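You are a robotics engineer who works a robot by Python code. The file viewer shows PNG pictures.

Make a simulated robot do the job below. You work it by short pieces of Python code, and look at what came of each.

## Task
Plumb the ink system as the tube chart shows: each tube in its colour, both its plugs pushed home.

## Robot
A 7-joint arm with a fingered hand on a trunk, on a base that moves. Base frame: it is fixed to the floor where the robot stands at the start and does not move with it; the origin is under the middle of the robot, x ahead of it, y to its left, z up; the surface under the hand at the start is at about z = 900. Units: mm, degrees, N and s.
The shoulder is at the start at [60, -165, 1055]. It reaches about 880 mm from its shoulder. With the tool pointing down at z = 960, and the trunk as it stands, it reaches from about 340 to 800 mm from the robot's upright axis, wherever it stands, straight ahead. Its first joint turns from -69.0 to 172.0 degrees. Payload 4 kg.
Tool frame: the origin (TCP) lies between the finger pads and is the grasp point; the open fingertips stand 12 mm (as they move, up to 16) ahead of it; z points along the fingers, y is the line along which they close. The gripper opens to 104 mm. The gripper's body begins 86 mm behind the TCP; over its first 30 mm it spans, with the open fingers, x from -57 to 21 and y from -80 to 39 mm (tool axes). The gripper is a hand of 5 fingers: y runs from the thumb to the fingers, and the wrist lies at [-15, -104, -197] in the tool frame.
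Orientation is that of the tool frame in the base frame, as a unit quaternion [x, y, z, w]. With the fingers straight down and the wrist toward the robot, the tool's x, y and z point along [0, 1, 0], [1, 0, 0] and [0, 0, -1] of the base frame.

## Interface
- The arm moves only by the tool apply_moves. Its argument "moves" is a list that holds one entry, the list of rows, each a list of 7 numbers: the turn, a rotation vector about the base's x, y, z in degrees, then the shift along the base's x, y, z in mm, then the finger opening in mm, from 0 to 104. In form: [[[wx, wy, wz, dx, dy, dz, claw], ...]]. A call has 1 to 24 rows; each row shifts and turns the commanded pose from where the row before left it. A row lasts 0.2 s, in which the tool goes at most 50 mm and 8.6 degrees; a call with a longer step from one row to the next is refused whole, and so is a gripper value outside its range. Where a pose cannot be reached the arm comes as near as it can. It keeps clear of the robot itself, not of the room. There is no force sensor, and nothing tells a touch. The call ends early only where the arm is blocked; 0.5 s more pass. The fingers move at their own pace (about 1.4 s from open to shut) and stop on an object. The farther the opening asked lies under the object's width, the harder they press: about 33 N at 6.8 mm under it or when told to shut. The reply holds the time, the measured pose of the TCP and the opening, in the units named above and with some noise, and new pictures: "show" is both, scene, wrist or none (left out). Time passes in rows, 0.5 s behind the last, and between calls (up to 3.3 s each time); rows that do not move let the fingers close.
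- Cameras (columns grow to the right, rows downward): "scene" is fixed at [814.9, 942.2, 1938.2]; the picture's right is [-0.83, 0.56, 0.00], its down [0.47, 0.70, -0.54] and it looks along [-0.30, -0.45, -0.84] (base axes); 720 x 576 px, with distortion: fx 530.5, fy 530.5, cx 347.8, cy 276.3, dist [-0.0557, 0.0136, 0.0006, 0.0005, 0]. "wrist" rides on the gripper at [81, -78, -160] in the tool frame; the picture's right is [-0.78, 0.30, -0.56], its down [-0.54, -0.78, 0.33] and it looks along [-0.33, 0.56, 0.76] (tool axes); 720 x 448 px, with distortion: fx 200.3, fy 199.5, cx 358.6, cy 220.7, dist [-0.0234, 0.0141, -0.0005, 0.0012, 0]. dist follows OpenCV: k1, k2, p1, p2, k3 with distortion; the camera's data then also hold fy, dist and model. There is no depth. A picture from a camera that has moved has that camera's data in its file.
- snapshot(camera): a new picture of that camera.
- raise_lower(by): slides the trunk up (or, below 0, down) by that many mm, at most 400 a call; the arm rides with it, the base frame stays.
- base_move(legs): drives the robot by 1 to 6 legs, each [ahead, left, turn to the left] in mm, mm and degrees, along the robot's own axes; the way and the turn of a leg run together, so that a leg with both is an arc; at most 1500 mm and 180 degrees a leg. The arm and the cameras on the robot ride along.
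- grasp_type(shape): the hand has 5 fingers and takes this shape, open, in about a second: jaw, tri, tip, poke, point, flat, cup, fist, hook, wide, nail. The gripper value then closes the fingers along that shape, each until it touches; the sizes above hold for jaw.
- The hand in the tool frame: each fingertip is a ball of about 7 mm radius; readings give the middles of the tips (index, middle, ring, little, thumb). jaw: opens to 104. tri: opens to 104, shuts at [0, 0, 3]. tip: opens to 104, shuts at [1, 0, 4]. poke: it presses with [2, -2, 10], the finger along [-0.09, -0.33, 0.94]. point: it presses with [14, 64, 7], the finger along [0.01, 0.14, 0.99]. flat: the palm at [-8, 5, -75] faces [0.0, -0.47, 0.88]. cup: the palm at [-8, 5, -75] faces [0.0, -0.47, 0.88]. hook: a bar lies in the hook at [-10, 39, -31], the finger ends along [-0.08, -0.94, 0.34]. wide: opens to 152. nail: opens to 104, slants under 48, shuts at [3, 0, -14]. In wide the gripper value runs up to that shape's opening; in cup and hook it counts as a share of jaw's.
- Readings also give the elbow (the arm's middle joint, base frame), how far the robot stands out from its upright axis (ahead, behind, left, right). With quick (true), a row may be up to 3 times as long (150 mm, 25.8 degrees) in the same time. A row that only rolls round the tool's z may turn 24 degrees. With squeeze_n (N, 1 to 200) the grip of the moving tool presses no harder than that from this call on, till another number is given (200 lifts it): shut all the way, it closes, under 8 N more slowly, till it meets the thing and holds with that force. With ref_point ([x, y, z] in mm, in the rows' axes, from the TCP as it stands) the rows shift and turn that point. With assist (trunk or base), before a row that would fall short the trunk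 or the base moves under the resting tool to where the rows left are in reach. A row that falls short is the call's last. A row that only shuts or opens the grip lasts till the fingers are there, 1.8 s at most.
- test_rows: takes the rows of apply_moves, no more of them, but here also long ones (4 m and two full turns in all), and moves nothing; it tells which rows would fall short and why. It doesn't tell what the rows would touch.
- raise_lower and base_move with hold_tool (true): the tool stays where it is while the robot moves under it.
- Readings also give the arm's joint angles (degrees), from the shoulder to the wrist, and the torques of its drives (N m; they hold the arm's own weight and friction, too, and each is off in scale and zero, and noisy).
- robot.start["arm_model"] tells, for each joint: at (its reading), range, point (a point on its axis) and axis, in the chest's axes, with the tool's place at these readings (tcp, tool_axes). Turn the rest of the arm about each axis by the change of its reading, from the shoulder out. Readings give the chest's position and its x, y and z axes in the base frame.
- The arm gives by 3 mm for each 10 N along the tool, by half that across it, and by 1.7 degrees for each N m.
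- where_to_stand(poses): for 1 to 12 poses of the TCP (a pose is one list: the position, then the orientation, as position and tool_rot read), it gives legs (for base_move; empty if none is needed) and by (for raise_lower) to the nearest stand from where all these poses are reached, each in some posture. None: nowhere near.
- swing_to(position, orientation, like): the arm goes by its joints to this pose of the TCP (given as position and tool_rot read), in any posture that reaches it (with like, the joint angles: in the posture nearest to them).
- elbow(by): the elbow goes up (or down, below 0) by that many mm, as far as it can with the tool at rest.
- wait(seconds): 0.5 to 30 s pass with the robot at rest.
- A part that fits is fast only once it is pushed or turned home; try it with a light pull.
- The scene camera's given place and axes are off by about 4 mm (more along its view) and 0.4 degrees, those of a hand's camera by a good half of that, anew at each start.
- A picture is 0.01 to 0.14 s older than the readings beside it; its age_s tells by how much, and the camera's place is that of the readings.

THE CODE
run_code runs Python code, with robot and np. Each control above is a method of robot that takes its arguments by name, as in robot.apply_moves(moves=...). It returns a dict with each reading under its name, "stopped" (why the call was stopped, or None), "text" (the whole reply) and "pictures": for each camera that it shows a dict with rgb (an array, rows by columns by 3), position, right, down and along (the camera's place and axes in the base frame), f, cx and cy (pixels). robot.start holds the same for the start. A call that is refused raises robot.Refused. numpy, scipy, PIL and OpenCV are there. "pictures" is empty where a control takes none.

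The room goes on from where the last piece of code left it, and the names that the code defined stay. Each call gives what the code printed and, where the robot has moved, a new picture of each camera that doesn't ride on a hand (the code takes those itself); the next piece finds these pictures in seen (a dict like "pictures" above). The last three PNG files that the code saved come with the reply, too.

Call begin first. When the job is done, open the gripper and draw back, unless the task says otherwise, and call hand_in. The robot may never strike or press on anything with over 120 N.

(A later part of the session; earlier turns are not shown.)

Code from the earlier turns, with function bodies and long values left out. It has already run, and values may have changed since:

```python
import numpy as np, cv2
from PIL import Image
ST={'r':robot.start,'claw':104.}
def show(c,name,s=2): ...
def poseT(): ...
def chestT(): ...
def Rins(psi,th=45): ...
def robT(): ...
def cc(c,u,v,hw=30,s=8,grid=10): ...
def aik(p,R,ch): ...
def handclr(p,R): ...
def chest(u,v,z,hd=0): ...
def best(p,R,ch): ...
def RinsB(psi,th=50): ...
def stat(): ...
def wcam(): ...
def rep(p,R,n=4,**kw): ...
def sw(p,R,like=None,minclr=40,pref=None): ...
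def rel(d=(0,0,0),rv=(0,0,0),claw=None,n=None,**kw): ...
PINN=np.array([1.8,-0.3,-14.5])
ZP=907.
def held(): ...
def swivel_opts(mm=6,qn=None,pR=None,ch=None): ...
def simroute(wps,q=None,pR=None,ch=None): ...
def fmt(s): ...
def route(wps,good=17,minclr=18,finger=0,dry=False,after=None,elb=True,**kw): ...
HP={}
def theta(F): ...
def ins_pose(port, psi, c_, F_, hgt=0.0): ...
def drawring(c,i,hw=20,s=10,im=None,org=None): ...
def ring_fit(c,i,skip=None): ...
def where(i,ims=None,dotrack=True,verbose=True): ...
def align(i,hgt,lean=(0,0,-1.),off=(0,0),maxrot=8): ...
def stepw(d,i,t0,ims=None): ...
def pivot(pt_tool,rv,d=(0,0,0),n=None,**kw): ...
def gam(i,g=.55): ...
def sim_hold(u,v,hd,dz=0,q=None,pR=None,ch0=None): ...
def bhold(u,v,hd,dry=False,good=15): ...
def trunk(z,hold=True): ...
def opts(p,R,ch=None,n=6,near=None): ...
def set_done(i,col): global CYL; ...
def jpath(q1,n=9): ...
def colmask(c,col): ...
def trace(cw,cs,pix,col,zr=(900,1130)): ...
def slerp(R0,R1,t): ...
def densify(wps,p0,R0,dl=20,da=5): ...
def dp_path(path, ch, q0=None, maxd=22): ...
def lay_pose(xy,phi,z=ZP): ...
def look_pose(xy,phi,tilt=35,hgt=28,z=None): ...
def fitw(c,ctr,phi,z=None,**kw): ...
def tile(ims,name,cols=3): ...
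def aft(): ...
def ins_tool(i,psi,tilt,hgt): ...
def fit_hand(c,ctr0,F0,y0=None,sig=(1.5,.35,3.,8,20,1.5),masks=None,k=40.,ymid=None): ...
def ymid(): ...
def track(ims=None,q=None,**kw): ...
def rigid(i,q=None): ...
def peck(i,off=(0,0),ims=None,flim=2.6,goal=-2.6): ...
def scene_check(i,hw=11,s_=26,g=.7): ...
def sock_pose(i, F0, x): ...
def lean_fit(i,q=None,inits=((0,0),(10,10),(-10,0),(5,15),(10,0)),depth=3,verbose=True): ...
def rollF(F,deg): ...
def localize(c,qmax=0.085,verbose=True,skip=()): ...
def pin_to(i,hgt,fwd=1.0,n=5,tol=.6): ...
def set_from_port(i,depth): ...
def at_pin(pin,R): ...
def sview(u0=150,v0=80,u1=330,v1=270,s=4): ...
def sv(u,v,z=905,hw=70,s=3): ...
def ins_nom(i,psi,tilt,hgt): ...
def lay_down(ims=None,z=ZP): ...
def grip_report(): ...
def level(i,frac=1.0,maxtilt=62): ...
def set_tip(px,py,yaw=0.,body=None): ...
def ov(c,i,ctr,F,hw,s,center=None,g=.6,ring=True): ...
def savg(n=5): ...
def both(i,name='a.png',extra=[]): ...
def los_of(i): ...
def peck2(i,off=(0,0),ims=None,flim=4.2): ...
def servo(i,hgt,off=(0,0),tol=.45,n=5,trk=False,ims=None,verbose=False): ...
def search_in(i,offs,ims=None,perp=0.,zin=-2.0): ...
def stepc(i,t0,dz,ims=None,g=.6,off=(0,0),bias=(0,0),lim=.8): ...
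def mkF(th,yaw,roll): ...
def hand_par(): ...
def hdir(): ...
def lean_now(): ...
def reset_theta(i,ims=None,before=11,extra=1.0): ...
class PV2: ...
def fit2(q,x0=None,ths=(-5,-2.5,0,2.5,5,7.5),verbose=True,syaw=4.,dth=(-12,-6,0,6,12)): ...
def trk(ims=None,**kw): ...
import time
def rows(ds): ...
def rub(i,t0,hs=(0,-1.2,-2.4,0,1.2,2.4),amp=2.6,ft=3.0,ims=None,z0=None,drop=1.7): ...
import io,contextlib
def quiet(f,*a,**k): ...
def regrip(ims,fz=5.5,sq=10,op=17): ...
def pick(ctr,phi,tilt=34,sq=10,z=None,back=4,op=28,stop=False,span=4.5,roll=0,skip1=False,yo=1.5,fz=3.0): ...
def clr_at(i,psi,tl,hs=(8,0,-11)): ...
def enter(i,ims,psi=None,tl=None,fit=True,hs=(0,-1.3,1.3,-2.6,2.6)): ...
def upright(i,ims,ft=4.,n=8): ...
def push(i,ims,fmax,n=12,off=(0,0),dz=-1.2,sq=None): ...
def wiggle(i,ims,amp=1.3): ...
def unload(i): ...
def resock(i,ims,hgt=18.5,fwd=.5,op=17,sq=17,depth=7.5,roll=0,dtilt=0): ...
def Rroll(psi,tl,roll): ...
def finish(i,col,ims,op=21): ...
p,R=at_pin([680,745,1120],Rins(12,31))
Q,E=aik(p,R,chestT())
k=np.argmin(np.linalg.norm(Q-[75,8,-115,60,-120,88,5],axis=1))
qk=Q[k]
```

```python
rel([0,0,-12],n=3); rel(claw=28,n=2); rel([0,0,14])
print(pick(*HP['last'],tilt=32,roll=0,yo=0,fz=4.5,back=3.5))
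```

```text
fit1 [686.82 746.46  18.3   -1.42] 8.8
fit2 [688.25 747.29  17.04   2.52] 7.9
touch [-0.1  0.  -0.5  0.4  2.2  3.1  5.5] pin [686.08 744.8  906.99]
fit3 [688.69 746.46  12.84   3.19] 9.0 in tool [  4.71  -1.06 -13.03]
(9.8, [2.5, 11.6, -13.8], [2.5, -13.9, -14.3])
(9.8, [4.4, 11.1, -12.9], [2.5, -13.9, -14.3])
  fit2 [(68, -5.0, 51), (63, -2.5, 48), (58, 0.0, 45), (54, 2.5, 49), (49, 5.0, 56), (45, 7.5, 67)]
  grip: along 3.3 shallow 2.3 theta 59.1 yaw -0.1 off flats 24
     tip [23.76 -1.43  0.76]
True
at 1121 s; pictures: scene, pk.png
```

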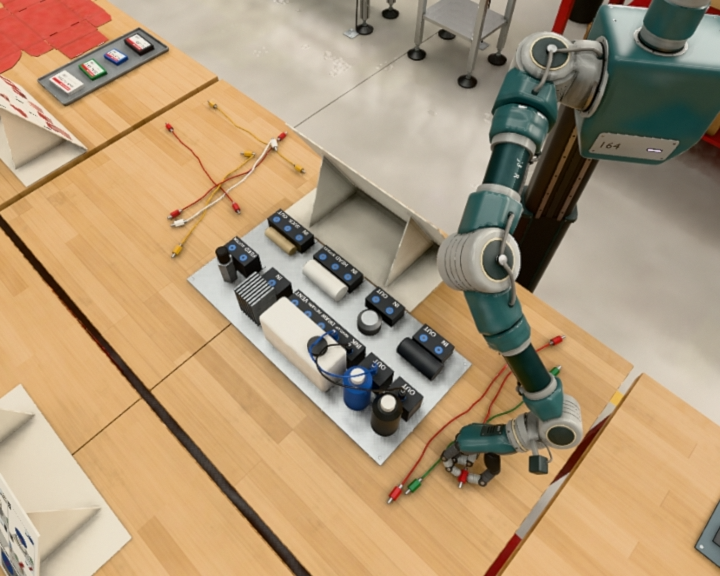

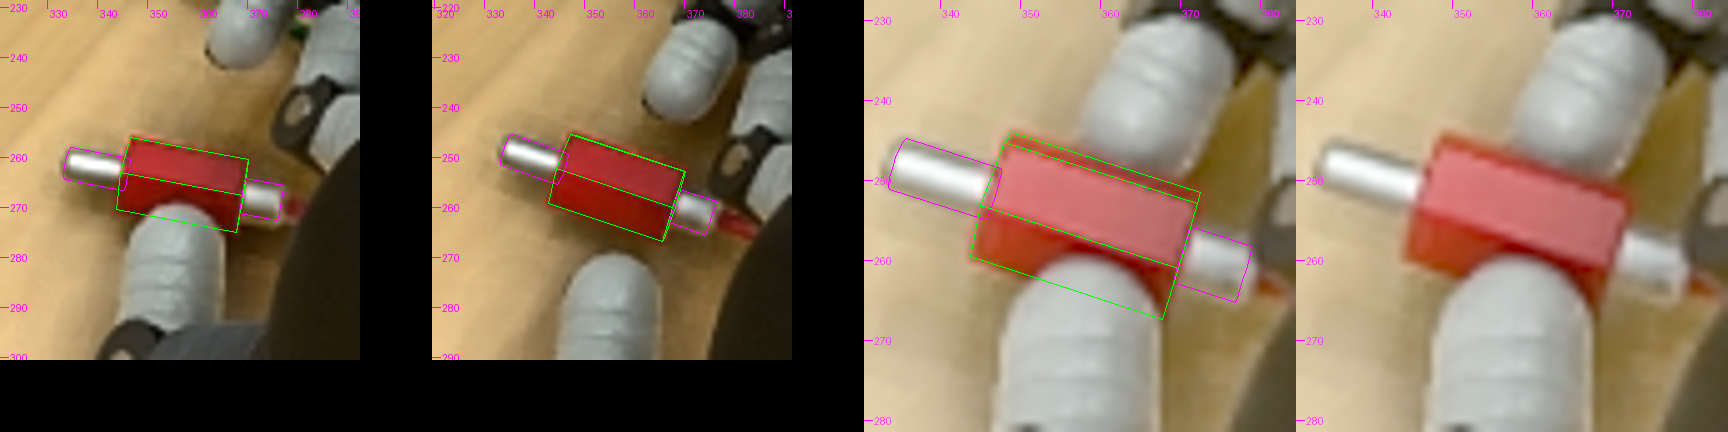

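```python
wps=[at_pin([660,760,1000],Rins(15,42)),at_pin([600,770,1130],Rins(20,60)),at_pin([520,770,1250],Rins(25,75)),at_pin([520,790,1320],Rins(30,85))]
for k in range(1,5): print(fmt(simroute(wps[:k])))
route(wps,dry=True)
for psi in (60,70,80):
    print(psi); rep(*ins_nom(10,psi,56,-8),n=3,hds=(0,15,35),vs=range(280,561,70),zs=(1400,),us=(80,150,210))
```

```text
q[  77.   17. -121.   78. -131.   97.   21.] clr 88 fing 38 marg 18 j6 88 err 0.0 score 23.3
q[  92.   14. -127.  103. -130.  112.   42.] clr 88 fing 38 marg 2 j6 88 err 0.0 score 4.0
q[ 117.   -5. -137.  120. -108.  111.   67.] clr 88 fing 38 marg 2 j6 88 err 0.0 score 4.0
q[ 125.   -5. -135.  122. -112.  114.   67.] clr 88 fing 38 marg 1 j6 88 err 0.0 score 2.6
0 q[ 125.   -5. -135.  122. -112.  114.   67.] clr 88 fing 38 marg 1 j6 88 err 0.0 score 2.6
60
hand clr board 4.0 chart 41.0
  s 37 (150, 280, 1400, 35) [ 50.  45. -96.  98.  -8.   3.  -8.] [ 580.  104. 1234.] clr 71
  s 37 (150, 350, 1400, 35) [  54.   54. -107.  105.   47.    9.  -64.] [ 583.  130. 1271.] clr 71
  s 37 (210, 280, 1400, 35) [  52.   42. -105.  106.  -47.  -10.   32.] [ 644.  120. 1235.] clr 71
70
hand clr board 4.0 chart 74.0
  s 35 (150, 280, 1400, 35) [ 52.  44. -96.  93. -27.  16.   8.] [ 584.  112. 1239.] clr 68
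  s 35 (150, 350, 1400, 35) [ 48.  54. -96. 100. -21.  18.  -2.] [ 573.  123. 1256.] clr 68
  s 35 (210, 280, 1400, 35) [ 48.  43. -97. 102. -49.   7.  27.] [ 635.  109. 1224.] clr 68
80
hand clr board 4.0 chart 107.0
  s 27 (150, 280, 1400, 35) [ 49.  42. -89.  88. -39.  31.  14.] [ 578.  117. 1227.] clr 51
  s 27 (80, 350, 1400, 35) [ 53.  50. -94.  81. -24.  42.  -1.] [ 517.  153. 1260.] clr 51
  s 27 (80, 490, 1400, 35) [ 49.  67. -96.  87. -18.  50. -14.] [ 489.  203. 1299.] clr 51
at 1121 s; pictures: none, as the robot has not moved
```

```python
for ph,tl in ((60,75),(80,75),(100,75),(120,70)):
    wps=[at_pin([660,765,1000],Rins(15+ph*.1,40)),at_pin([600,780,1130],Rins(ph*.5,55)),at_pin([530,790,1250],Rins(ph*.8,tl-8)),at_pin([530,820,1315],Rins(ph,tl))]
    print(ph,tl,fmt(simroute(wps)))
```

```text
60 75 q[ 116.   23. -126.  134. -154.  104.   31.] clr 88 fing 38 marg 1 j6 87 err 0.0 score 2.7
80 75 q[ 136.   19. -146.  138. -160.   78.   42.] clr 88 fing 38 marg 1 j6 78 err 20.4 score -100.0
100 75 q[ 121.   23. -146.  136. -161.   83.   34.] clr 88 fing 38 marg 1 j6 83 err 16.7 score -100.0
120 70 q[ 113.   28. -146.  129. -163.   78.   25.] clr 88 fing 38 marg 1 j6 78 err 13.2 score -100.0
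at 1121 s; pictures: none, as the robot has not moved
```

```python
def simseq(seq,verbose=False,st=None):
    if st is None: u,v,hd=robT(); st=(np.array(ST['r']['joint angles']),poseT(),(u,v,chestT()[0][2],hd))
    q,pR,b=st; sc=1e9; L=[]
    for it in seq:
        if isinstance(it[0],str):
            u,v,hd,z=it[1:5]; s=sim_hold(u,v,hd,dz=z-b[2],q=q,pR=pR,ch0=b); b=(u,v,z,hd)
        else: s=simroute([it],q=q,pR=pR,ch=chest(*b)); pR=it
        q=s['q']; sc=min(sc,s['score']); L.append(s['score'])
        if verbose: print('  ',it[:5] if isinstance(it[0],str) else (it[0]+it[1]@PINN).round(),fmt(s))
        if sc<-50: break
    return sc+.02*np.mean(L)+(len(L) if sc<-50 else 0),(q,pR,b)
def run(seq,after=None,step=22,minclr=16,good=10):
    for k,it in enumerate(seq):
        if isinstance(it[0],str):
            u,v,hd,z=it[1:5]; u0,v0,h0=robT(); ok=True
            if z>chestT()[0][2]+15: ok=trunk(z)
            if ok and (np.hypot(u-u0,v-v0)>12 or abs(hd-h0)>2): ok=quiet(bhold,u,v,hd,good=good)
            if ok and z<chestT()[0][2]-15: ok=trunk(z)
        else:
            b=io.StringIO()
            with contextlib.redirect_stdout(b): ok=route([it],step=step,minclr=minclr,good=good)
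            if not ok or 'elbow' in b.getvalue(): print(b.getvalue())
        if not ok: print('STOPPED at',k); stat(); return False
        if after and after(k) is False: print('after stop',k); stat(); return False
    stat(); return True
def cands(us=(0,70,140,210),vs=range(-160,561,80),hds=(-30,-15,0,18,35),zs=(1400,)):
    return [('b',u,v,h,z) for u in us for v in vs for h in hds for z in zs]
def choose(pre,post,cs,n=3,st=None):
    s0,st=simseq(pre,st=st) if pre else (99,st)
    o=sorted([(simseq([c]+post,st=st)[0],c) for c in cs],key=lambda t:-t[0]); print('pre',round(s0,1),[(round(float(a),1),b[1:]) for a,b in o[:n]]); return o[0][1]
ph,tl=60,72
pre=[at_pin([670,760,990],Rins(20,38))]
lift=[at_pin([600,780,1130],Rins(35,55)),at_pin([530,790,1250],Rins(50,66)),at_pin([540,850,1312],Rins(ph,tl))]
lay=[at_pin([540,810,1265],Rins(ph,tl)),at_pin([540,730,1210],Rins(70,60)),at_pin([540,660,1150],Rins(80,45))]
t_=time.time(); c1=choose(pre,lift+lay,cands(vs=range(240,561,80),hds=(0,18,35),us=(0,70,140))); print(time.time()-t_)
```

```text
pre 23.8 [(5.6, (70, 400, 35, 1400)), (5.4, (140, 400, 35, 1400)), (1.6, (140, 480, 18, 1400))]
1.7111530303955078
at 1121 s; pictures: none, as the robot has not moved
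```

```python
cs=cands(vs=range(320,561,80),hds=(18,35),us=(0,70,140),zs=(1400,))
for ph in (-30,-5,20):
  for tl in (50,70):
    pre=[at_pin([670,760,990],Rins(12,36))]
    lift=[at_pin([610,780,1130],Rins(12+(ph-12)*.4,45)),at_pin([550,790,1250],Rins(12+(ph-12)*.8,tl-4)),at_pin([570,850,1312],Rins(ph,tl))]
    lay=[at_pin([570,810,1265],Rins(ph,tl)),at_pin([570,730,1210],Rins(ph,tl))]
    print(ph,tl,end=' '); c1=choose(pre,lift+lay,cs)
```

```text
-30 50 pre 23.8 [(-50.7, (0, 480, 18, 1400)), (-66.2, (140, 320, 35, 1400)), (-70.9, (0, 320, 35, 1400))]
-30 70 pre 23.8 [(-50.7, (0, 480, 18, 1400)), (-66.2, (140, 320, 35, 1400)), (-70.9, (0, 320, 35, 1400))]
-5 50 pre 23.8 [(3.3, (0, 480, 35, 1400)), (3.0, (0, 560, 35, 1400)), (2.7, (70, 560, 35, 1400))]
-5 70 pre 23.8 [(3.8, (0, 560, 35, 1400)), (2.7, (0, 480, 35, 1400)), (2.6, (70, 560, 35, 1400))]
20 50 pre 23.8 [(7.6, (0, 560, 18, 1400)), (4.8, (0, 480, 35, 1400)), (4.8, (0, 560, 35, 1400))]
20 70 pre 23.8 [(4.7, (0, 480, 35, 1400)), (4.6, (0, 560, 35, 1400)), (4.4, (140, 560, 35, 1400))]
at 1121 s; pictures: none, as the robot has not moved
```

```python
Ra=Rins(15,34); Rb=RinsB(72,50)
pre=[at_pin([660,750,990],Ra),at_pin([610,720,1050],slerp(Ra,Rb,.4))]
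post=[at_pin([570,670,1060],slerp(Ra,Rb,.75)),at_pin([535,590,1040],Rb),ins_tool(10,72,56,20),ins_tool(10,72,58,-11)]
cs=cands(vs=range(240,561,80),hds=(0,18,35),us=(70,140,210))
c1=choose(pre,post,cs); simseq(pre+[c1]+post,True)
# later pick of the tail
pk=at_pin([335,715,907],Rins(150,32))
for c in [('b',0,560,25,1400),('b',100,560,0,1400),('b',210,560,0,1400),('b',0,560,0,1400),('b',0,480,25,1400)]:
    s,q,e,cl=best(*pk,chest(c[1],c[2],c[4],c[3])); st=(q,pk,(c[1],c[2],c[4],c[3])); print(c,round(s),q.round())
    Rc_=Rins(120,34); Rd=RinsB(17,35)
    choose([at_pin([380,700,1000],Rins(145,32)),at_pin([470,680,1100],Rc_)],[at_pin([560,600,1160],slerp(Rc_,Rd,.5)),at_pin([630,450,1160],Rd),at_pin([650,350,1060],Rd),ins_nom(4,17,56,10)],cands(vs=range(80,561,120),hds=(0,25),us=(0,100,210)),st=st)
```

```text
pre 23.8 [(7.6, (70, 560, 35, 1400)), (7.4, (140, 560, 35, 1400)), (7.4, (140, 400, 35, 1400))]
   [660. 750. 990.] q[  77.   19. -119.   76. -127.   94.   14.] clr 87 fing 35 marg 21 j6 87 err 0.0 score 23.3
   [ 610.  720. 1050.] q[ 77.  40. -95.  89. -96.  89.  29.] clr 133 fing 89 marg 21 j6 89 err 0.0 score 23.3
   ('b', 70, 560, 35, 1400) q[ 77.  40. -95.  88. -96.  88.  27.] clr 131 fing 0 marg 26 j6 88 err 0.2 score 23.2
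   [ 570.  670. 1060.] q[ 64.  63. -82.  97. -68.  66.  33.] clr 112 fing 119 marg 29 j6 66 err 0.0 score 23.4
   [ 535.  590. 1040.] q[ 42.  81. -78. 102. -30.  47.   8.] clr 80 fing 84 marg 42 j6 47 err 0.0 score 23.5
   [528. 556. 987.] q[ 33.  79. -80.  94. -16.  50. -15.] clr 44 fing 32 marg 46 j6 48 err 0.0 score 21.0
   [528. 555. 956.] q[ 30.  75. -80.  88. -13.  52. -22.] clr 14 fing 1 marg 56 j6 52 err 0.0 score 7.2
('b', 0, 560, 25, 1400) 26 [ -8.   6.  -8. 101.  48. -71. -22.]
pre 19.2 [(0.6, (100, 80, 25, 1400)), (-13.9, (100, 440, 0, 1400)), (-14.1, (0, 320, 25, 1400))]
('b', 100, 560, 0, 1400) 26 [-11.   2. -33. 102.  39. -71. -23.]
pre 20.2 [(0.5, (100, 80, 25, 1400)), (-14.2, (0, 320, 0, 1400)), (-14.2, (0, 320, 25, 1400))]
('b', 210, 560, 0, 1400) 26 [-28.   4. -36. 112.  31. -66. -25.]
pre 6.5 [(-14.3, (0, 320, 0, 1400)), (-17.2, (0, 440, 0, 1400)), (-18.0, (0, 560, 0, 1400))]
('b', 0, 560, 0, 1400) 26 [  6.   3. -35.  88.  49. -70. -22.]
pre 18.9 [(-8.3, (100, 80, 25, 1400)), (-13.9, (0, 320, 25, 1400)), (-14.2, (0, 320, 0, 1400))]
('b', 0, 480, 25, 1400) 21 [ -1.   0. -15.  93.  41. -67. -17.]
pre 17.5 [(-0.7, (100, 80, 25, 1400)), (-14.2, (0, 320, 25, 1400)), (-14.2, (0, 320, 0, 1400))]
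at 1121 s; pictures: none, as the robot has not moved
```

```python
for tl,zz in ((40,1180),(50,1180),(50,1200)):
  seq=[at_pin([660,760,990],Rins(12,36)),at_pin([590,800,1120],Rins(15,tl-5)),at_pin([600,830,zz],Rins(15,tl)),at_pin([770,850,zz],Rins(15,tl)),at_pin([770,830,1080],Rins(15,40))]
  print(tl,zz,round(simseq(seq)[0],1)); c1=choose(seq[:1],seq[1:],cands(vs=(480,560),hds=(18,35),us=(0,70,140)))
simseq(seq,True)
```

```text
40 1180 4.3
pre 23.8 [(3.9, (70, 560, 35, 1400)), (2.9, (140, 560, 18, 1400)), (2.8, (140, 480, 35, 1400))]
50 1180 3.9
pre 23.8 [(3.3, (70, 560, 35, 1400)), (3.2, (140, 560, 35, 1400)), (2.8, (140, 560, 18, 1400))]
50 1200 2.7
pre 23.8 [(3.4, (70, 560, 35, 1400)), (3.2, (140, 560, 35, 1400)), (2.8, (140, 560, 18, 1400))]
   [660. 760. 990.] q[  76.   16. -119.   73. -126.   95.   16.] clr 87 fing 35 marg 20 j6 87 err 0.0 score 23.3
   [ 590.  800. 1120.] q[  87.   14. -114.   92. -123.  113.   26.] clr 144 fing 104 marg 2 j6 98 err 0.0 score 3.6
   [ 600.  830. 1200.] q[  97.   10. -116.   90. -118.  114.   25.] clr 201 fing 230 marg 1 j6 113 err 0.0 score 2.4
   [ 770.  850. 1200.] q[  94.    8. -120.   57. -124.   93.    1.] clr 215 fing 272 marg 4 j6 93 err 0.0 score 6.3
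   [ 770.  830. 1080.] q[  83.    7. -120.   46. -122.   86.   -5.] clr 180 fing 170 marg 23 j6 86 err 0.0 score 23.3
at 1121 s; pictures: none, as the robot has not moved
```

```python
for ph,tl in ((30,34),(40,40),(50,45)):
  seq=[at_pin([665,760,990],Rins(18,34)),at_pin([630,800,1110],Rins(ph,tl)),at_pin([650,835,1180],Rins(ph,tl)),at_pin([790,850,1185],Rins(ph,tl)),at_pin([790,830,1080],Rins(25,36))]
  print(ph,tl,round(simseq(seq)[0],1)); route(seq,dry=True)
```

```text
30 34 19.3
0 q[  84.   12. -117.   51. -126.   81.  -14.] clr 87 fing 35 marg 14 j6 81 err 0.0 score 18.0
40 40 23.8
0 q[  84.   12. -118.   51. -126.   80.  -14.] clr 87 fing 35 marg 20 j6 77 err 0.0 score 23.3
50 45 21.9
0 q[  85.   12. -120.   51. -124.   80.  -13.] clr 87 fing 35 marg 17 j6 67 err 0.0 score 21.4
at 1121 s; pictures: none, as the robot has not moved
```

```python
ph,tl=40,42
seq=[at_pin([665,760,990],Rins(18,34)),at_pin([620,800,1110],Rins(ph,tl)),at_pin([630,835,1190],Rins(ph,tl)),at_pin([700,845,1190],Rins(ph,tl)),at_pin([770,850,1185],Rins(ph,tl))]
im2=[]
run(seq,step=12,after=lambda k:im2.append(sv(480,760,905,hw=90,s=2))); ims=[]; trk(ims); tile(im2,'a.png',5); tile(ims,'b.png',2)
```

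```text
t 1133.4 tcp [ 777.79  853.09 1173.7 ] q [  97.   23. -116.   77. -133.   80.  -14.] elb [ 552.  542. 1427.] open 9.5 clr [203. 257.] chest [  87.  557. 1398.]
  fit2 [(74, -5.0, 102), (69, -2.5, 91), (65, 0.0, 86), (60, 2.5, 90), (54, 5.0, 91), (49, 7.5, 102)]
  grip: along 3.5 shallow 2.1 theta 64.7 yaw 0.3 off flats 20
     tip [25.36 -1.37 -1.45]
at 1134 s; pictures: scene, a.png, b.png
```

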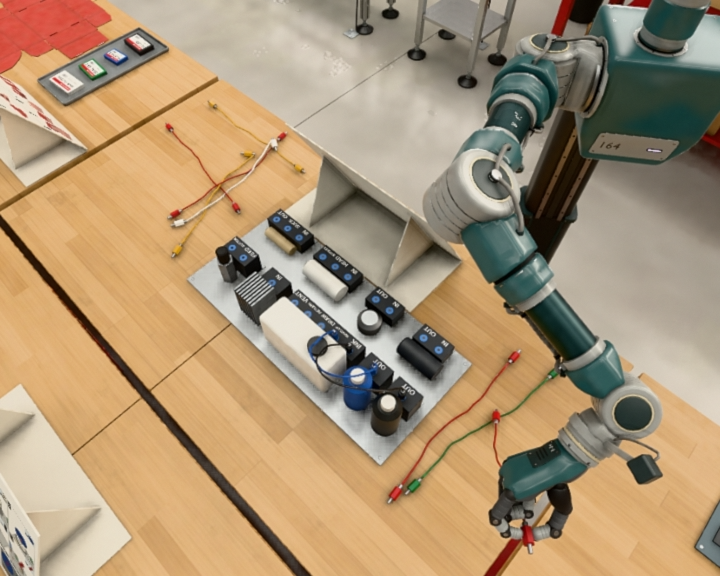

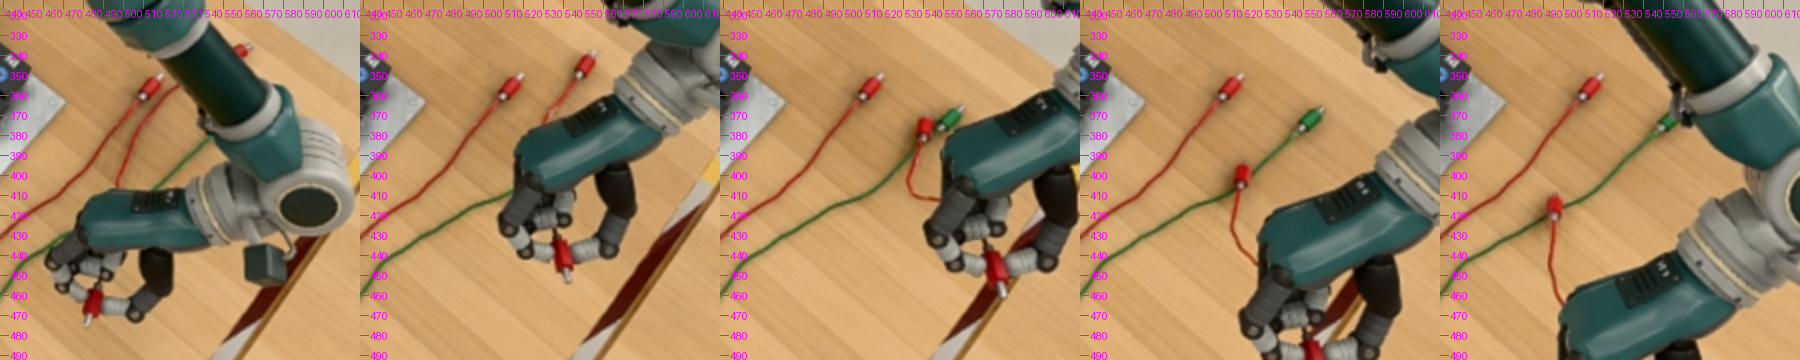

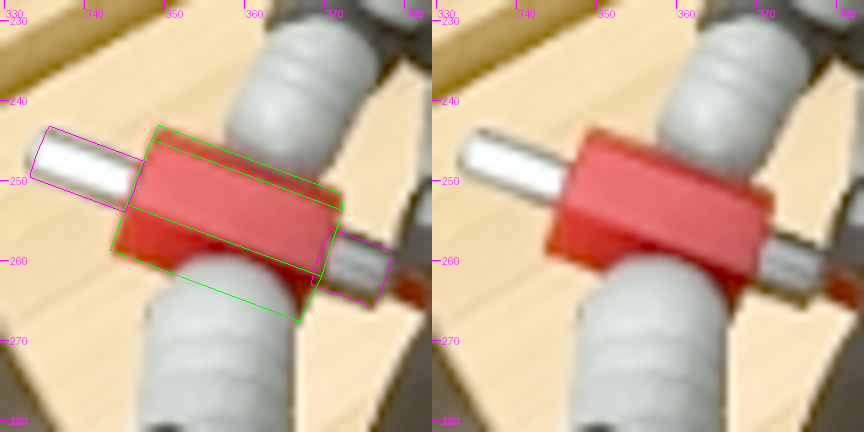

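```python
for ph,tl in ((45,45),(55,55),(60,65)):
  seq=[at_pin([660,830,1250],Rins(ph,tl)),at_pin([640,880,1300],Rins(ph,tl)),at_pin([630,870,1270],Rins(ph,tl)),at_pin([620,780,1220],Rins(ph,tl)),at_pin([610,700,1130],Rins(ph,tl))]
  print(ph,tl,round(simseq(seq)[0],1)); route(seq,dry=True)
```

```text
45 45 17.5
0 q[  96.   41. -129.  126. -151.   97.   13.] clr 162 fing 152 marg 13 j6 83 err 0.0 score 16.9
55 55 -95.1
0 q[ 105.   37. -146.  129. -163.   89.   27.] clr 145 fing 147 marg 1 j6 81 err 8.4 score -100.0
60 65 -95.3
0 q[ 113.   30. -146.  127. -163.   87.   32.] clr 194 fing 210 marg 1 j6 80 err 8.9 score -100.0
at 1134 s; pictures: none, as the robot has not moved
```

```python
ph,tl=42,45
seq=[at_pin([660,830,1250],Rins(ph,tl)),at_pin([640,885,1300],Rins(ph,tl)),at_pin([630,875,1268],Rins(ph,tl)),at_pin([620,780,1215],Rins(ph,tl)),at_pin([620,715,1130],Rins(ph-8,tl))]
im2=[]
run(seq,step=14,after=lambda k:im2.append(sv(560,780,905,hw=90,s=2))); ims=[]; trk(ims); tile(im2,'a.png',5); tile(ims,'b.png',2); show(wcam(),'c.png')
```

```text
t 1147.4 tcp [ 624.73  722.4  1116.4 ] q [  94.   34. -124.  117. -140.  103.   19.] elb [ 563.  478. 1409.] open 9.4 clr [186. 159.] chest [  87.  554. 1402.]
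  fit2 [(77, -5.0, 114), (73, -2.5, 108), (68, 0.0, 111), (63, 2.5, 119), (57, 5.0, 124), (52, 7.5, 132)]
  grip: along 3.4 shallow 2.2 theta 71.2 yaw -1.5 off flats 11
     tip [26.48 -2.09 -3.92]
at 1148 s; pictures: scene, a.png, b.png, c.png
```

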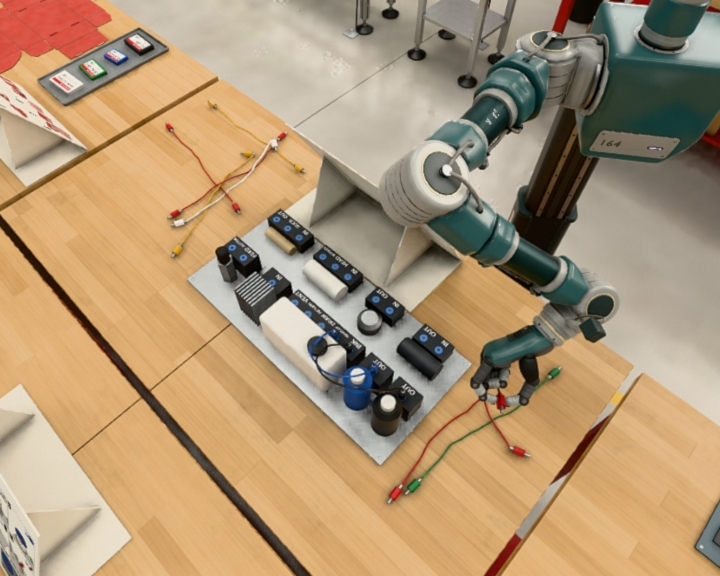

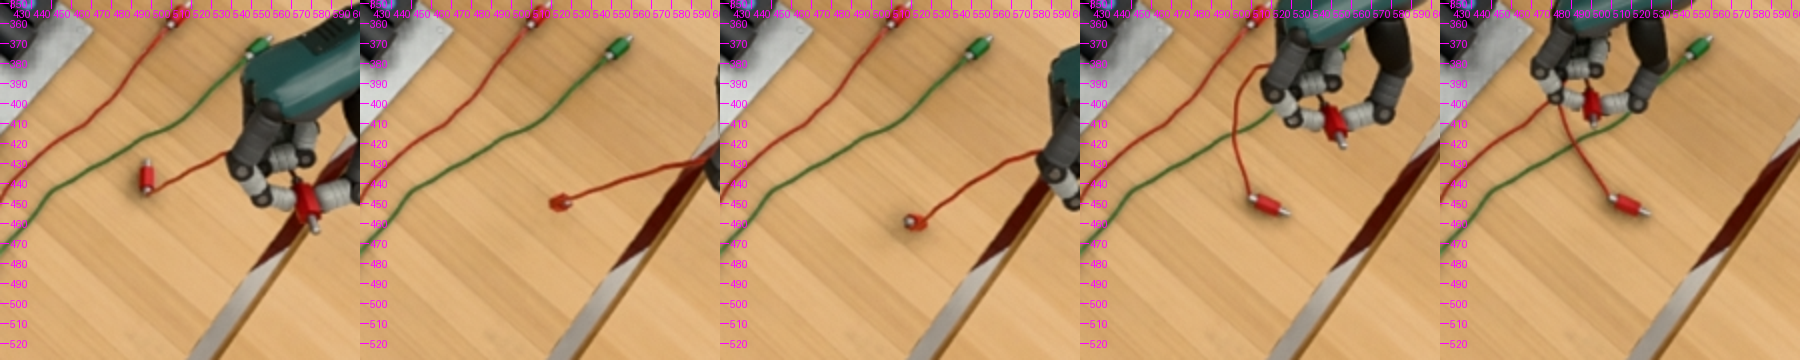

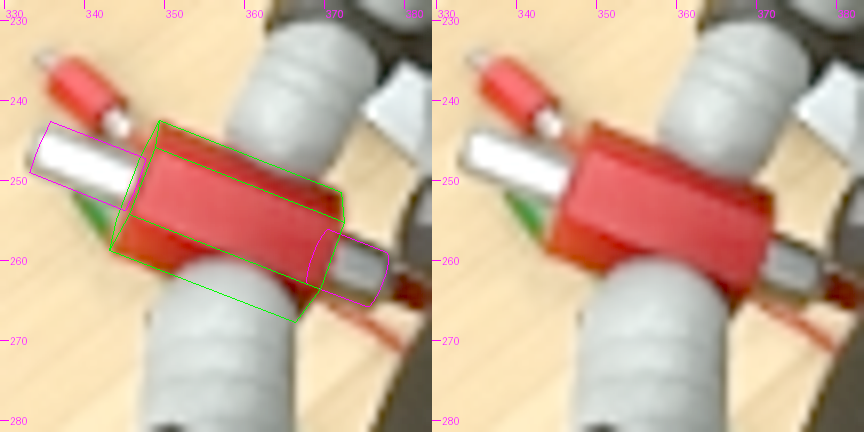

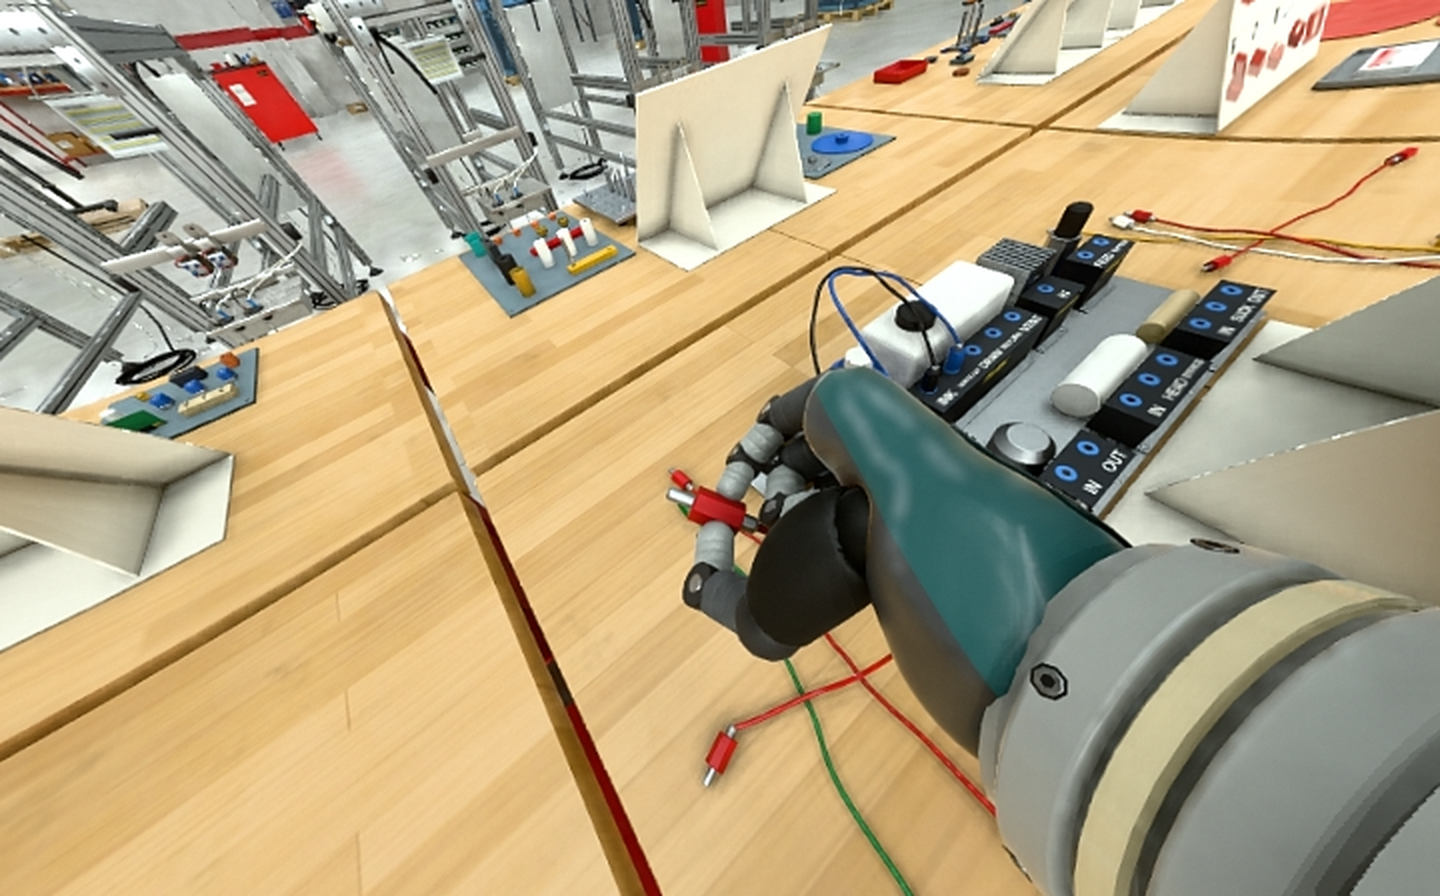

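```python
for psi in (65,75,85):
    for tl in (56,60):
        o=[handclr(*ins_tool(10,psi,tl,h)) for h in (0,-12)]; b=np.min([x[0] for x in o],0); print(psi,tl,b[:17].round().astype(int).tolist(),b[17:].round().astype(int).tolist(),o[0][1].min().round())
Ra=poseT()[1]; Rb=RinsB(80,50)
pre=[at_pin([600,700,1090],slerp(Ra,Rb,.4))]
post=[at_pin([565,660,1070],slerp(Ra,Rb,.75)),at_pin([532,585,1035],Rb),ins_tool(10,80,57,22)]
c1=choose(pre,post+[ins_tool(10,80,57,0)],cands(vs=range(280,561,70),hds=(18,35),us=(70,140,210))); simseq(pre+[c1]+post,True)
```

```text
65 56 [3, 0, 7, 25, 28, 26, 23, 43, 61, 58, 70, 48, 1, 17, 19, 30, 38] [44, 55, 62, 66, 17, 11, 39] 61.0
65 60 [4, 0, 7, 25, 27, 26, 23, 42, 60, 59, 69, 46, 1, 16, 17, 26, 34] [40, 48, 54, 56, 6, -1, 30] 56.0
75 56 [3, 0, 7, 26, 26, 26, 23, 43, 61, 58, 70, 47, 1, 17, 19, 29, 38] [41, 54, 62, 55, 6, 2, 38] 93.0
75 60 [4, 0, 8, 25, 24, 26, 23, 42, 60, 58, 68, 45, 1, 16, 17, 26, 34] [37, 46, 54, 49, -5, -4, 28] 89.0
85 56 [3, 0, 8, 25, 25, 26, 23, 43, 61, 58, 70, 47, 1, 17, 19, 29, 37] [40, 54, 53, 41, 6, 5, 39] 124.0
85 60 [4, 0, 8, 24, 22, 26, 23, 42, 60, 58, 68, 45, 1, 16, 17, 26, 34] [36, 48, 47, 33, -5, -1, 28] 121.0
pre 18.9 [(9.8, (70, 490, 35, 1400)), (9.8, (70, 560, 35, 1400)), (9.7, (140, 350, 35, 1400))]
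   [ 600.  700. 1090.] q[  85.   47. -102.  105. -103.   85.   28.] clr 161 fing 133 marg 14 j6 85 err 0.0 score 18.6
   ('b', 70, 490, 35, 1400) q[  85.   36. -100.   93. -101.   86.   27.] clr 156 fing 0 marg 29 j6 85 err 0.0 score 23.4
   [ 565.  660. 1070.] q[ 70.  54. -87.  94. -71.  68.  32.] clr 119 fing 119 marg 31 j6 68 err 0.0 score 23.4
   [ 532.  585. 1035.] q[ 48.  70. -79.  97. -38.  52.  16.] clr 79 fing 79 marg 47 j6 52 err 0.0 score 23.5
   [529. 560. 989.] q[ 38.  69. -77.  90. -28.  53.  -5.] clr 39 fing 33 marg 50 j6 52 err 0.0 score 19.1
at 1148 s; pictures: none, as the robot has not moved
```

```python
import inspect
stat()
names=['trk','enter','upright','push','resock','finish','pick','run','simseq','ins_tool','rigid','servo','peck2','rub','level','lay_down','regrip','reset_theta','fit2','fitw']
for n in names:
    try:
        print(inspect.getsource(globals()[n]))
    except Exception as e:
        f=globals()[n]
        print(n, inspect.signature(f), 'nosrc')
```

```text
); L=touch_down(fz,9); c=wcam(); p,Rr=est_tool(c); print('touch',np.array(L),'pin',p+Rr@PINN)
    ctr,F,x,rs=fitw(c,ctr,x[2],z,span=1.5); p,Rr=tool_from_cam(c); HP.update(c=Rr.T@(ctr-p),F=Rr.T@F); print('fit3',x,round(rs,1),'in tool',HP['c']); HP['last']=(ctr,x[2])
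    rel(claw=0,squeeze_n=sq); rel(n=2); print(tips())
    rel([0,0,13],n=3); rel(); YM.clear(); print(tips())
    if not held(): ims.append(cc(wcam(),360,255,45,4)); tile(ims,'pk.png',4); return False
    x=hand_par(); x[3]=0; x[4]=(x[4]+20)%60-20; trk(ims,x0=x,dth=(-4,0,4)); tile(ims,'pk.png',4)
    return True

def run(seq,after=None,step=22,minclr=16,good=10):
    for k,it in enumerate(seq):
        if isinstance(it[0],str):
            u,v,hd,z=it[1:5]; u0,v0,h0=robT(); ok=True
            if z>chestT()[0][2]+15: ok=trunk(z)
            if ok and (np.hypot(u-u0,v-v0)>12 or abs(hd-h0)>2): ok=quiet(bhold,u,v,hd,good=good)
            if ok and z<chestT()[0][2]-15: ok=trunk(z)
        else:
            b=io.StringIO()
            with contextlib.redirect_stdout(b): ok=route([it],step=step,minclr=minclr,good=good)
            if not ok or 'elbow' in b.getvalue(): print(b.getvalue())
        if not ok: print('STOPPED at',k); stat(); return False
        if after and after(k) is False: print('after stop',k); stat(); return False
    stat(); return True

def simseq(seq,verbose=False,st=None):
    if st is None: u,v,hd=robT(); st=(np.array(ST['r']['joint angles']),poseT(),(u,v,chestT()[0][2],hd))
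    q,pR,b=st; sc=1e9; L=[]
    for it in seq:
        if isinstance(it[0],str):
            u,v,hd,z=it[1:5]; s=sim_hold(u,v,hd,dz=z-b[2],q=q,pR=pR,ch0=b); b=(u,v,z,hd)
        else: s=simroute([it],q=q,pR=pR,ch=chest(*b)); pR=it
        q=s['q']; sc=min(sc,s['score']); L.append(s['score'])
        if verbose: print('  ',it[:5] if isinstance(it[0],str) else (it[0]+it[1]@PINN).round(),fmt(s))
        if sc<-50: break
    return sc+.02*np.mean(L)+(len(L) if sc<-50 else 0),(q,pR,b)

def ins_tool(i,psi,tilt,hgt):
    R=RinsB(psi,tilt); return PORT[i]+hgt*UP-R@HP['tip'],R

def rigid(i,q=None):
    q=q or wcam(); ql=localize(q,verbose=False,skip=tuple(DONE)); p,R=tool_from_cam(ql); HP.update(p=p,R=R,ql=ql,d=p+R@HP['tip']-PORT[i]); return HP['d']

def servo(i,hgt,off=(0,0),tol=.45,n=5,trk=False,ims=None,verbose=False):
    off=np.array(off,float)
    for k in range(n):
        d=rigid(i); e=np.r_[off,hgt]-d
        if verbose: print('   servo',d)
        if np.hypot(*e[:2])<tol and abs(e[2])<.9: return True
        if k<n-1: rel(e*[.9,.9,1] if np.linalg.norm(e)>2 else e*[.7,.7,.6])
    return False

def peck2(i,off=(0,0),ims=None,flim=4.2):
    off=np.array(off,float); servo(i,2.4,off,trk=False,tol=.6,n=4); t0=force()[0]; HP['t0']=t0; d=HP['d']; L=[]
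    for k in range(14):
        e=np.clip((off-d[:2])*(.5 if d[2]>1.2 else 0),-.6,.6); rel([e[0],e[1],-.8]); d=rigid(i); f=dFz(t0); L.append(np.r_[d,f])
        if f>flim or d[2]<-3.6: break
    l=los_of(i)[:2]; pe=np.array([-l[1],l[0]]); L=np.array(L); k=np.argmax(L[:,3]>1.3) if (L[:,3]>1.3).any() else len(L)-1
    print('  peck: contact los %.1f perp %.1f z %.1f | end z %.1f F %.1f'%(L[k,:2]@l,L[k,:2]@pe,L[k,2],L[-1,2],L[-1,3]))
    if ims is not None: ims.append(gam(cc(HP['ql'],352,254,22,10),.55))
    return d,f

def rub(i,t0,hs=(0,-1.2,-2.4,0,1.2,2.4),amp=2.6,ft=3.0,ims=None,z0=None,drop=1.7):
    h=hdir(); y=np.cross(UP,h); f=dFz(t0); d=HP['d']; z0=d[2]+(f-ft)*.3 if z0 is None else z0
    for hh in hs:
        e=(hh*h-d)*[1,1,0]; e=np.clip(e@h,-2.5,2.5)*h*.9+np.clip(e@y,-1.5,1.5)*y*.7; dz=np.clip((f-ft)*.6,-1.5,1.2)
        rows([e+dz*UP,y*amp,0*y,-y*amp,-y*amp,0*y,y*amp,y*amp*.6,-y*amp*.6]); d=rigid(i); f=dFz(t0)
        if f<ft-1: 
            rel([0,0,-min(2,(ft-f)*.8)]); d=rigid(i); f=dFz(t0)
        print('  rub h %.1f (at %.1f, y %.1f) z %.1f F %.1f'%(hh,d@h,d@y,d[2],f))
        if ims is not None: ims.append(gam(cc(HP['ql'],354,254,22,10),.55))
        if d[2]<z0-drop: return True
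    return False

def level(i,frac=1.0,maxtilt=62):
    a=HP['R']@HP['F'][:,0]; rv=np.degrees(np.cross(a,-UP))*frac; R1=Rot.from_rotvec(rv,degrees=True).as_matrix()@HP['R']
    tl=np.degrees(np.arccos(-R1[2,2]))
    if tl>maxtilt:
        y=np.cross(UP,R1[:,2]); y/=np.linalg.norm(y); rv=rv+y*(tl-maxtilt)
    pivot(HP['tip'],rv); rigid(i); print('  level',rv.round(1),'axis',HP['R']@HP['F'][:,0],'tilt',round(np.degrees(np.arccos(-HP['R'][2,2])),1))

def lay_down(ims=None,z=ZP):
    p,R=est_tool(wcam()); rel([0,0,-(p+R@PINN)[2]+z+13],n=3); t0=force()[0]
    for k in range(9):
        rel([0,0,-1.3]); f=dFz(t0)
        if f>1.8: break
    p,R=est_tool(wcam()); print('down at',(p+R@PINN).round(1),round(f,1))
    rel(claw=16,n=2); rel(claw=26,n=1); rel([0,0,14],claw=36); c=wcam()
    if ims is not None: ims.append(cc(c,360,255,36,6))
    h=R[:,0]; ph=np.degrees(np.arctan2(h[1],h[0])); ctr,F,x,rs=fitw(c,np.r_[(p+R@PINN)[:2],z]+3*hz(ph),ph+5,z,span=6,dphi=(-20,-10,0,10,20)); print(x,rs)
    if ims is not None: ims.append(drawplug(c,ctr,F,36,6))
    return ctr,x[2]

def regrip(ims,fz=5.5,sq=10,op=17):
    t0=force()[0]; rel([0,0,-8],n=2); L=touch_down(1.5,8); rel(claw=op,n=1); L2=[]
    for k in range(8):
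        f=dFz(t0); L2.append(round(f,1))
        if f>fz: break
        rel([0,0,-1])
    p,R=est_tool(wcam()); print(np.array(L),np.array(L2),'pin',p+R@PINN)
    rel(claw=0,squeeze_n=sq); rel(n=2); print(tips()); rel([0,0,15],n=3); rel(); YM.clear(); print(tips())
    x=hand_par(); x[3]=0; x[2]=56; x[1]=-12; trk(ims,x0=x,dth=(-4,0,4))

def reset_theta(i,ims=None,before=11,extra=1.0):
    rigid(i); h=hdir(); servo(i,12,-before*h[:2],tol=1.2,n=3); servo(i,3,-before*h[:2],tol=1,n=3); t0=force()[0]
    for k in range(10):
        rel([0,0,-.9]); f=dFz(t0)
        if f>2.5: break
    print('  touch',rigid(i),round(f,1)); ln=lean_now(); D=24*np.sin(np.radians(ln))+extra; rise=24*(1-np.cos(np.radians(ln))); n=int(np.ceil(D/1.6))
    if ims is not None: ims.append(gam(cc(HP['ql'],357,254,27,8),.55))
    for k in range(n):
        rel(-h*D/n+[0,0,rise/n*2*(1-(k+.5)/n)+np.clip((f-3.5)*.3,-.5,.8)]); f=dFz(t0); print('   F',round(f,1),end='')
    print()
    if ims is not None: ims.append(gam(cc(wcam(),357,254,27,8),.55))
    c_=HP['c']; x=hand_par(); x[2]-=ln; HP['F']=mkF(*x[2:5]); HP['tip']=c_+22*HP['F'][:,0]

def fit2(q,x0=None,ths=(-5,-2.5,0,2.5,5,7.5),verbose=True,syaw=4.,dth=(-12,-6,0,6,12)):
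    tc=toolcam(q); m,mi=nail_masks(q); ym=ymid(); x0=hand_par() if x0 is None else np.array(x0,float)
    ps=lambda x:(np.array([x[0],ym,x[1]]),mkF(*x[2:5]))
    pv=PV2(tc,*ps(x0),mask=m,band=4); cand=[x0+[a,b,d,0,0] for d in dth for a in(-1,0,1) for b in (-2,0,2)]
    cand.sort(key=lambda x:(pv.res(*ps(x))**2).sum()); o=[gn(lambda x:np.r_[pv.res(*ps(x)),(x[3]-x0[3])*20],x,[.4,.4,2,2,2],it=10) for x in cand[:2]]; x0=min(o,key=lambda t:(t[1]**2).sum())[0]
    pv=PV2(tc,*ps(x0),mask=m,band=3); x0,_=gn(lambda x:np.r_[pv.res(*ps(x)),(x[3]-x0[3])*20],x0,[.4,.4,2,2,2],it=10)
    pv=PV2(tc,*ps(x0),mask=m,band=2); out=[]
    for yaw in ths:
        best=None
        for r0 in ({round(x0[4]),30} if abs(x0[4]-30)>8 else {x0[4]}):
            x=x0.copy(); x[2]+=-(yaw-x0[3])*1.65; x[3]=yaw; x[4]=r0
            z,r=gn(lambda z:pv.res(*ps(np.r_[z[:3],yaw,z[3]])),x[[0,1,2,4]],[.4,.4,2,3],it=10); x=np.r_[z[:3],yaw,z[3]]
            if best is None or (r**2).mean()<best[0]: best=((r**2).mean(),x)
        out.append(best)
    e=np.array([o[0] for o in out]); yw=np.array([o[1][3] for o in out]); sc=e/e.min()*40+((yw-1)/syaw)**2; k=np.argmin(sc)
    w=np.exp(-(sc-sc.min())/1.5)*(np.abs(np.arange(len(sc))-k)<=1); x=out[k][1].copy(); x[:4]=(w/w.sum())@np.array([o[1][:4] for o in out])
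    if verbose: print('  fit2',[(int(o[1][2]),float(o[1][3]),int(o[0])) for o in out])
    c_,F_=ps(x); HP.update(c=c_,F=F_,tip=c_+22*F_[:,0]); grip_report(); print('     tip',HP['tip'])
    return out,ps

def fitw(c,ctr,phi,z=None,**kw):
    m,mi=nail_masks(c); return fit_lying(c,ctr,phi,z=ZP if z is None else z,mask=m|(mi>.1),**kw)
at 1148 s; pictures: none, as the robot has not moved
```

```python
stat()
```

```text
t 1147.4 tcp [ 624.73  722.4  1116.4 ] q [  94.   34. -124.  117. -140.  103.   19.] elb [ 563.  478. 1409.] open 9.4 clr [186. 159.] chest [  87.  554. 1402.]
at 1148 s; pictures: none, as the robot has not moved
```

```python
Ra=poseT()[1]; Rb=RinsB(75,50); pre=[at_pin([600,700,1090],slerp(Ra,Rb,.4))]; c1=('b',70,490,35,1400); post=[at_pin([565,660,1070],slerp(Ra,Rb,.75)),at_pin([532,585,1035],Rb),ins_tool(10,68,55,22)]
print(simseq(pre+[c1]+post,verbose=True)[0])
grip_report()
clr_at(10,68,55)
```

```text
[ 600.  700. 1090.] q[  84.   47. -101.  106. -104.   85.   31.] clr 160 fing 133 marg 14 j6 85 err 0.0 score 18.4
   ('b', 70, 490, 35, 1400) q[  84.   36. -100.   94. -102.   85.   29.] clr 155 fing 0 marg 30 j6 85 err 0.0 score 23.4
   [ 565.  660. 1070.] q[ 70.  55. -86.  97. -73.  65.  36.] clr 118 fing 120 marg 32 j6 65 err 0.0 score 23.4
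   [ 532.  585. 1035.] q[ 46.  72. -78. 100. -38.  46.  18.] clr 77 fing 79 marg 44 j6 46 err 0.0 score 23.5
   [530. 561. 989.] q[ 33.  72. -75.  97. -24.  39.  -2.] clr 40 fing 33 marg 45 j6 39 err 0.0 score 19.3
18.810004599378626
  grip: along 3.4 shallow 2.2 theta 71.2 yaw -1.5 off flats 11
   68 55 8 fing [23, 19, 27, 42, 47, 46, 43, 63, 81, 77, 90, 68, 21, 38, 40, 50, 59] rest 28.0 chart 74.0 22
   68 55 0 fing [15, 11, 19, 35, 39, 38, 35, 55, 73, 69, 82, 60, 13, 30, 32, 42, 51] rest 21.0 chart 72.0 22
   68 55 -11 fing [4, 0, 8, 26, 29, 27, 24, 44, 62, 59, 71, 49, 2, 19, 21, 31, 40] rest 12.0 chart 68.0 22
at 1148 s; pictures: none, as the robot has not moved
```

```python
ims=[]
rel(claw=0,squeeze_n=15,n=1)
def aft(k):
    ims.append(gam(cc(wcam(),357,254,40,5),.6)); print(k,ST['r']['opening'])
    return held()
ok=run(pre+[c1]+post,after=aft)
q=trk(ims); tile(ims,'a.png',4); show(q,'w.png') if False else Image.fromarray(q['rgb']).resize((1440,896)).save('w.png')
print(rigid(10), lean_now())
```

```text
0 8.3
1 8.3
2 8.8
3 7.6
4 7.5
t 1160.6 tcp [534.49 573.71 979.2 ] q [ 32.  73. -74.  99. -26.  38.  -1.] elb [ 454.  168. 1303.] open 7.5 clr [41. 32.] chest [  76.  488. 1400.]
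  fit2 [(73, -5.0, 94), (69, -2.5, 90), (65, 0.0, 92), (63, 2.5, 104), (56, 5.0, 115), (52, 7.5, 130)]
  grip: along 3.5 shallow 2.4 theta 68.5 yaw -1.6 off flats 8
     tip [26.03 -2.39 -2.58]
[-0.24  1.16 20.08] 13.681068661895434
at 1161 s; pictures: scene, a.png, w.png
```

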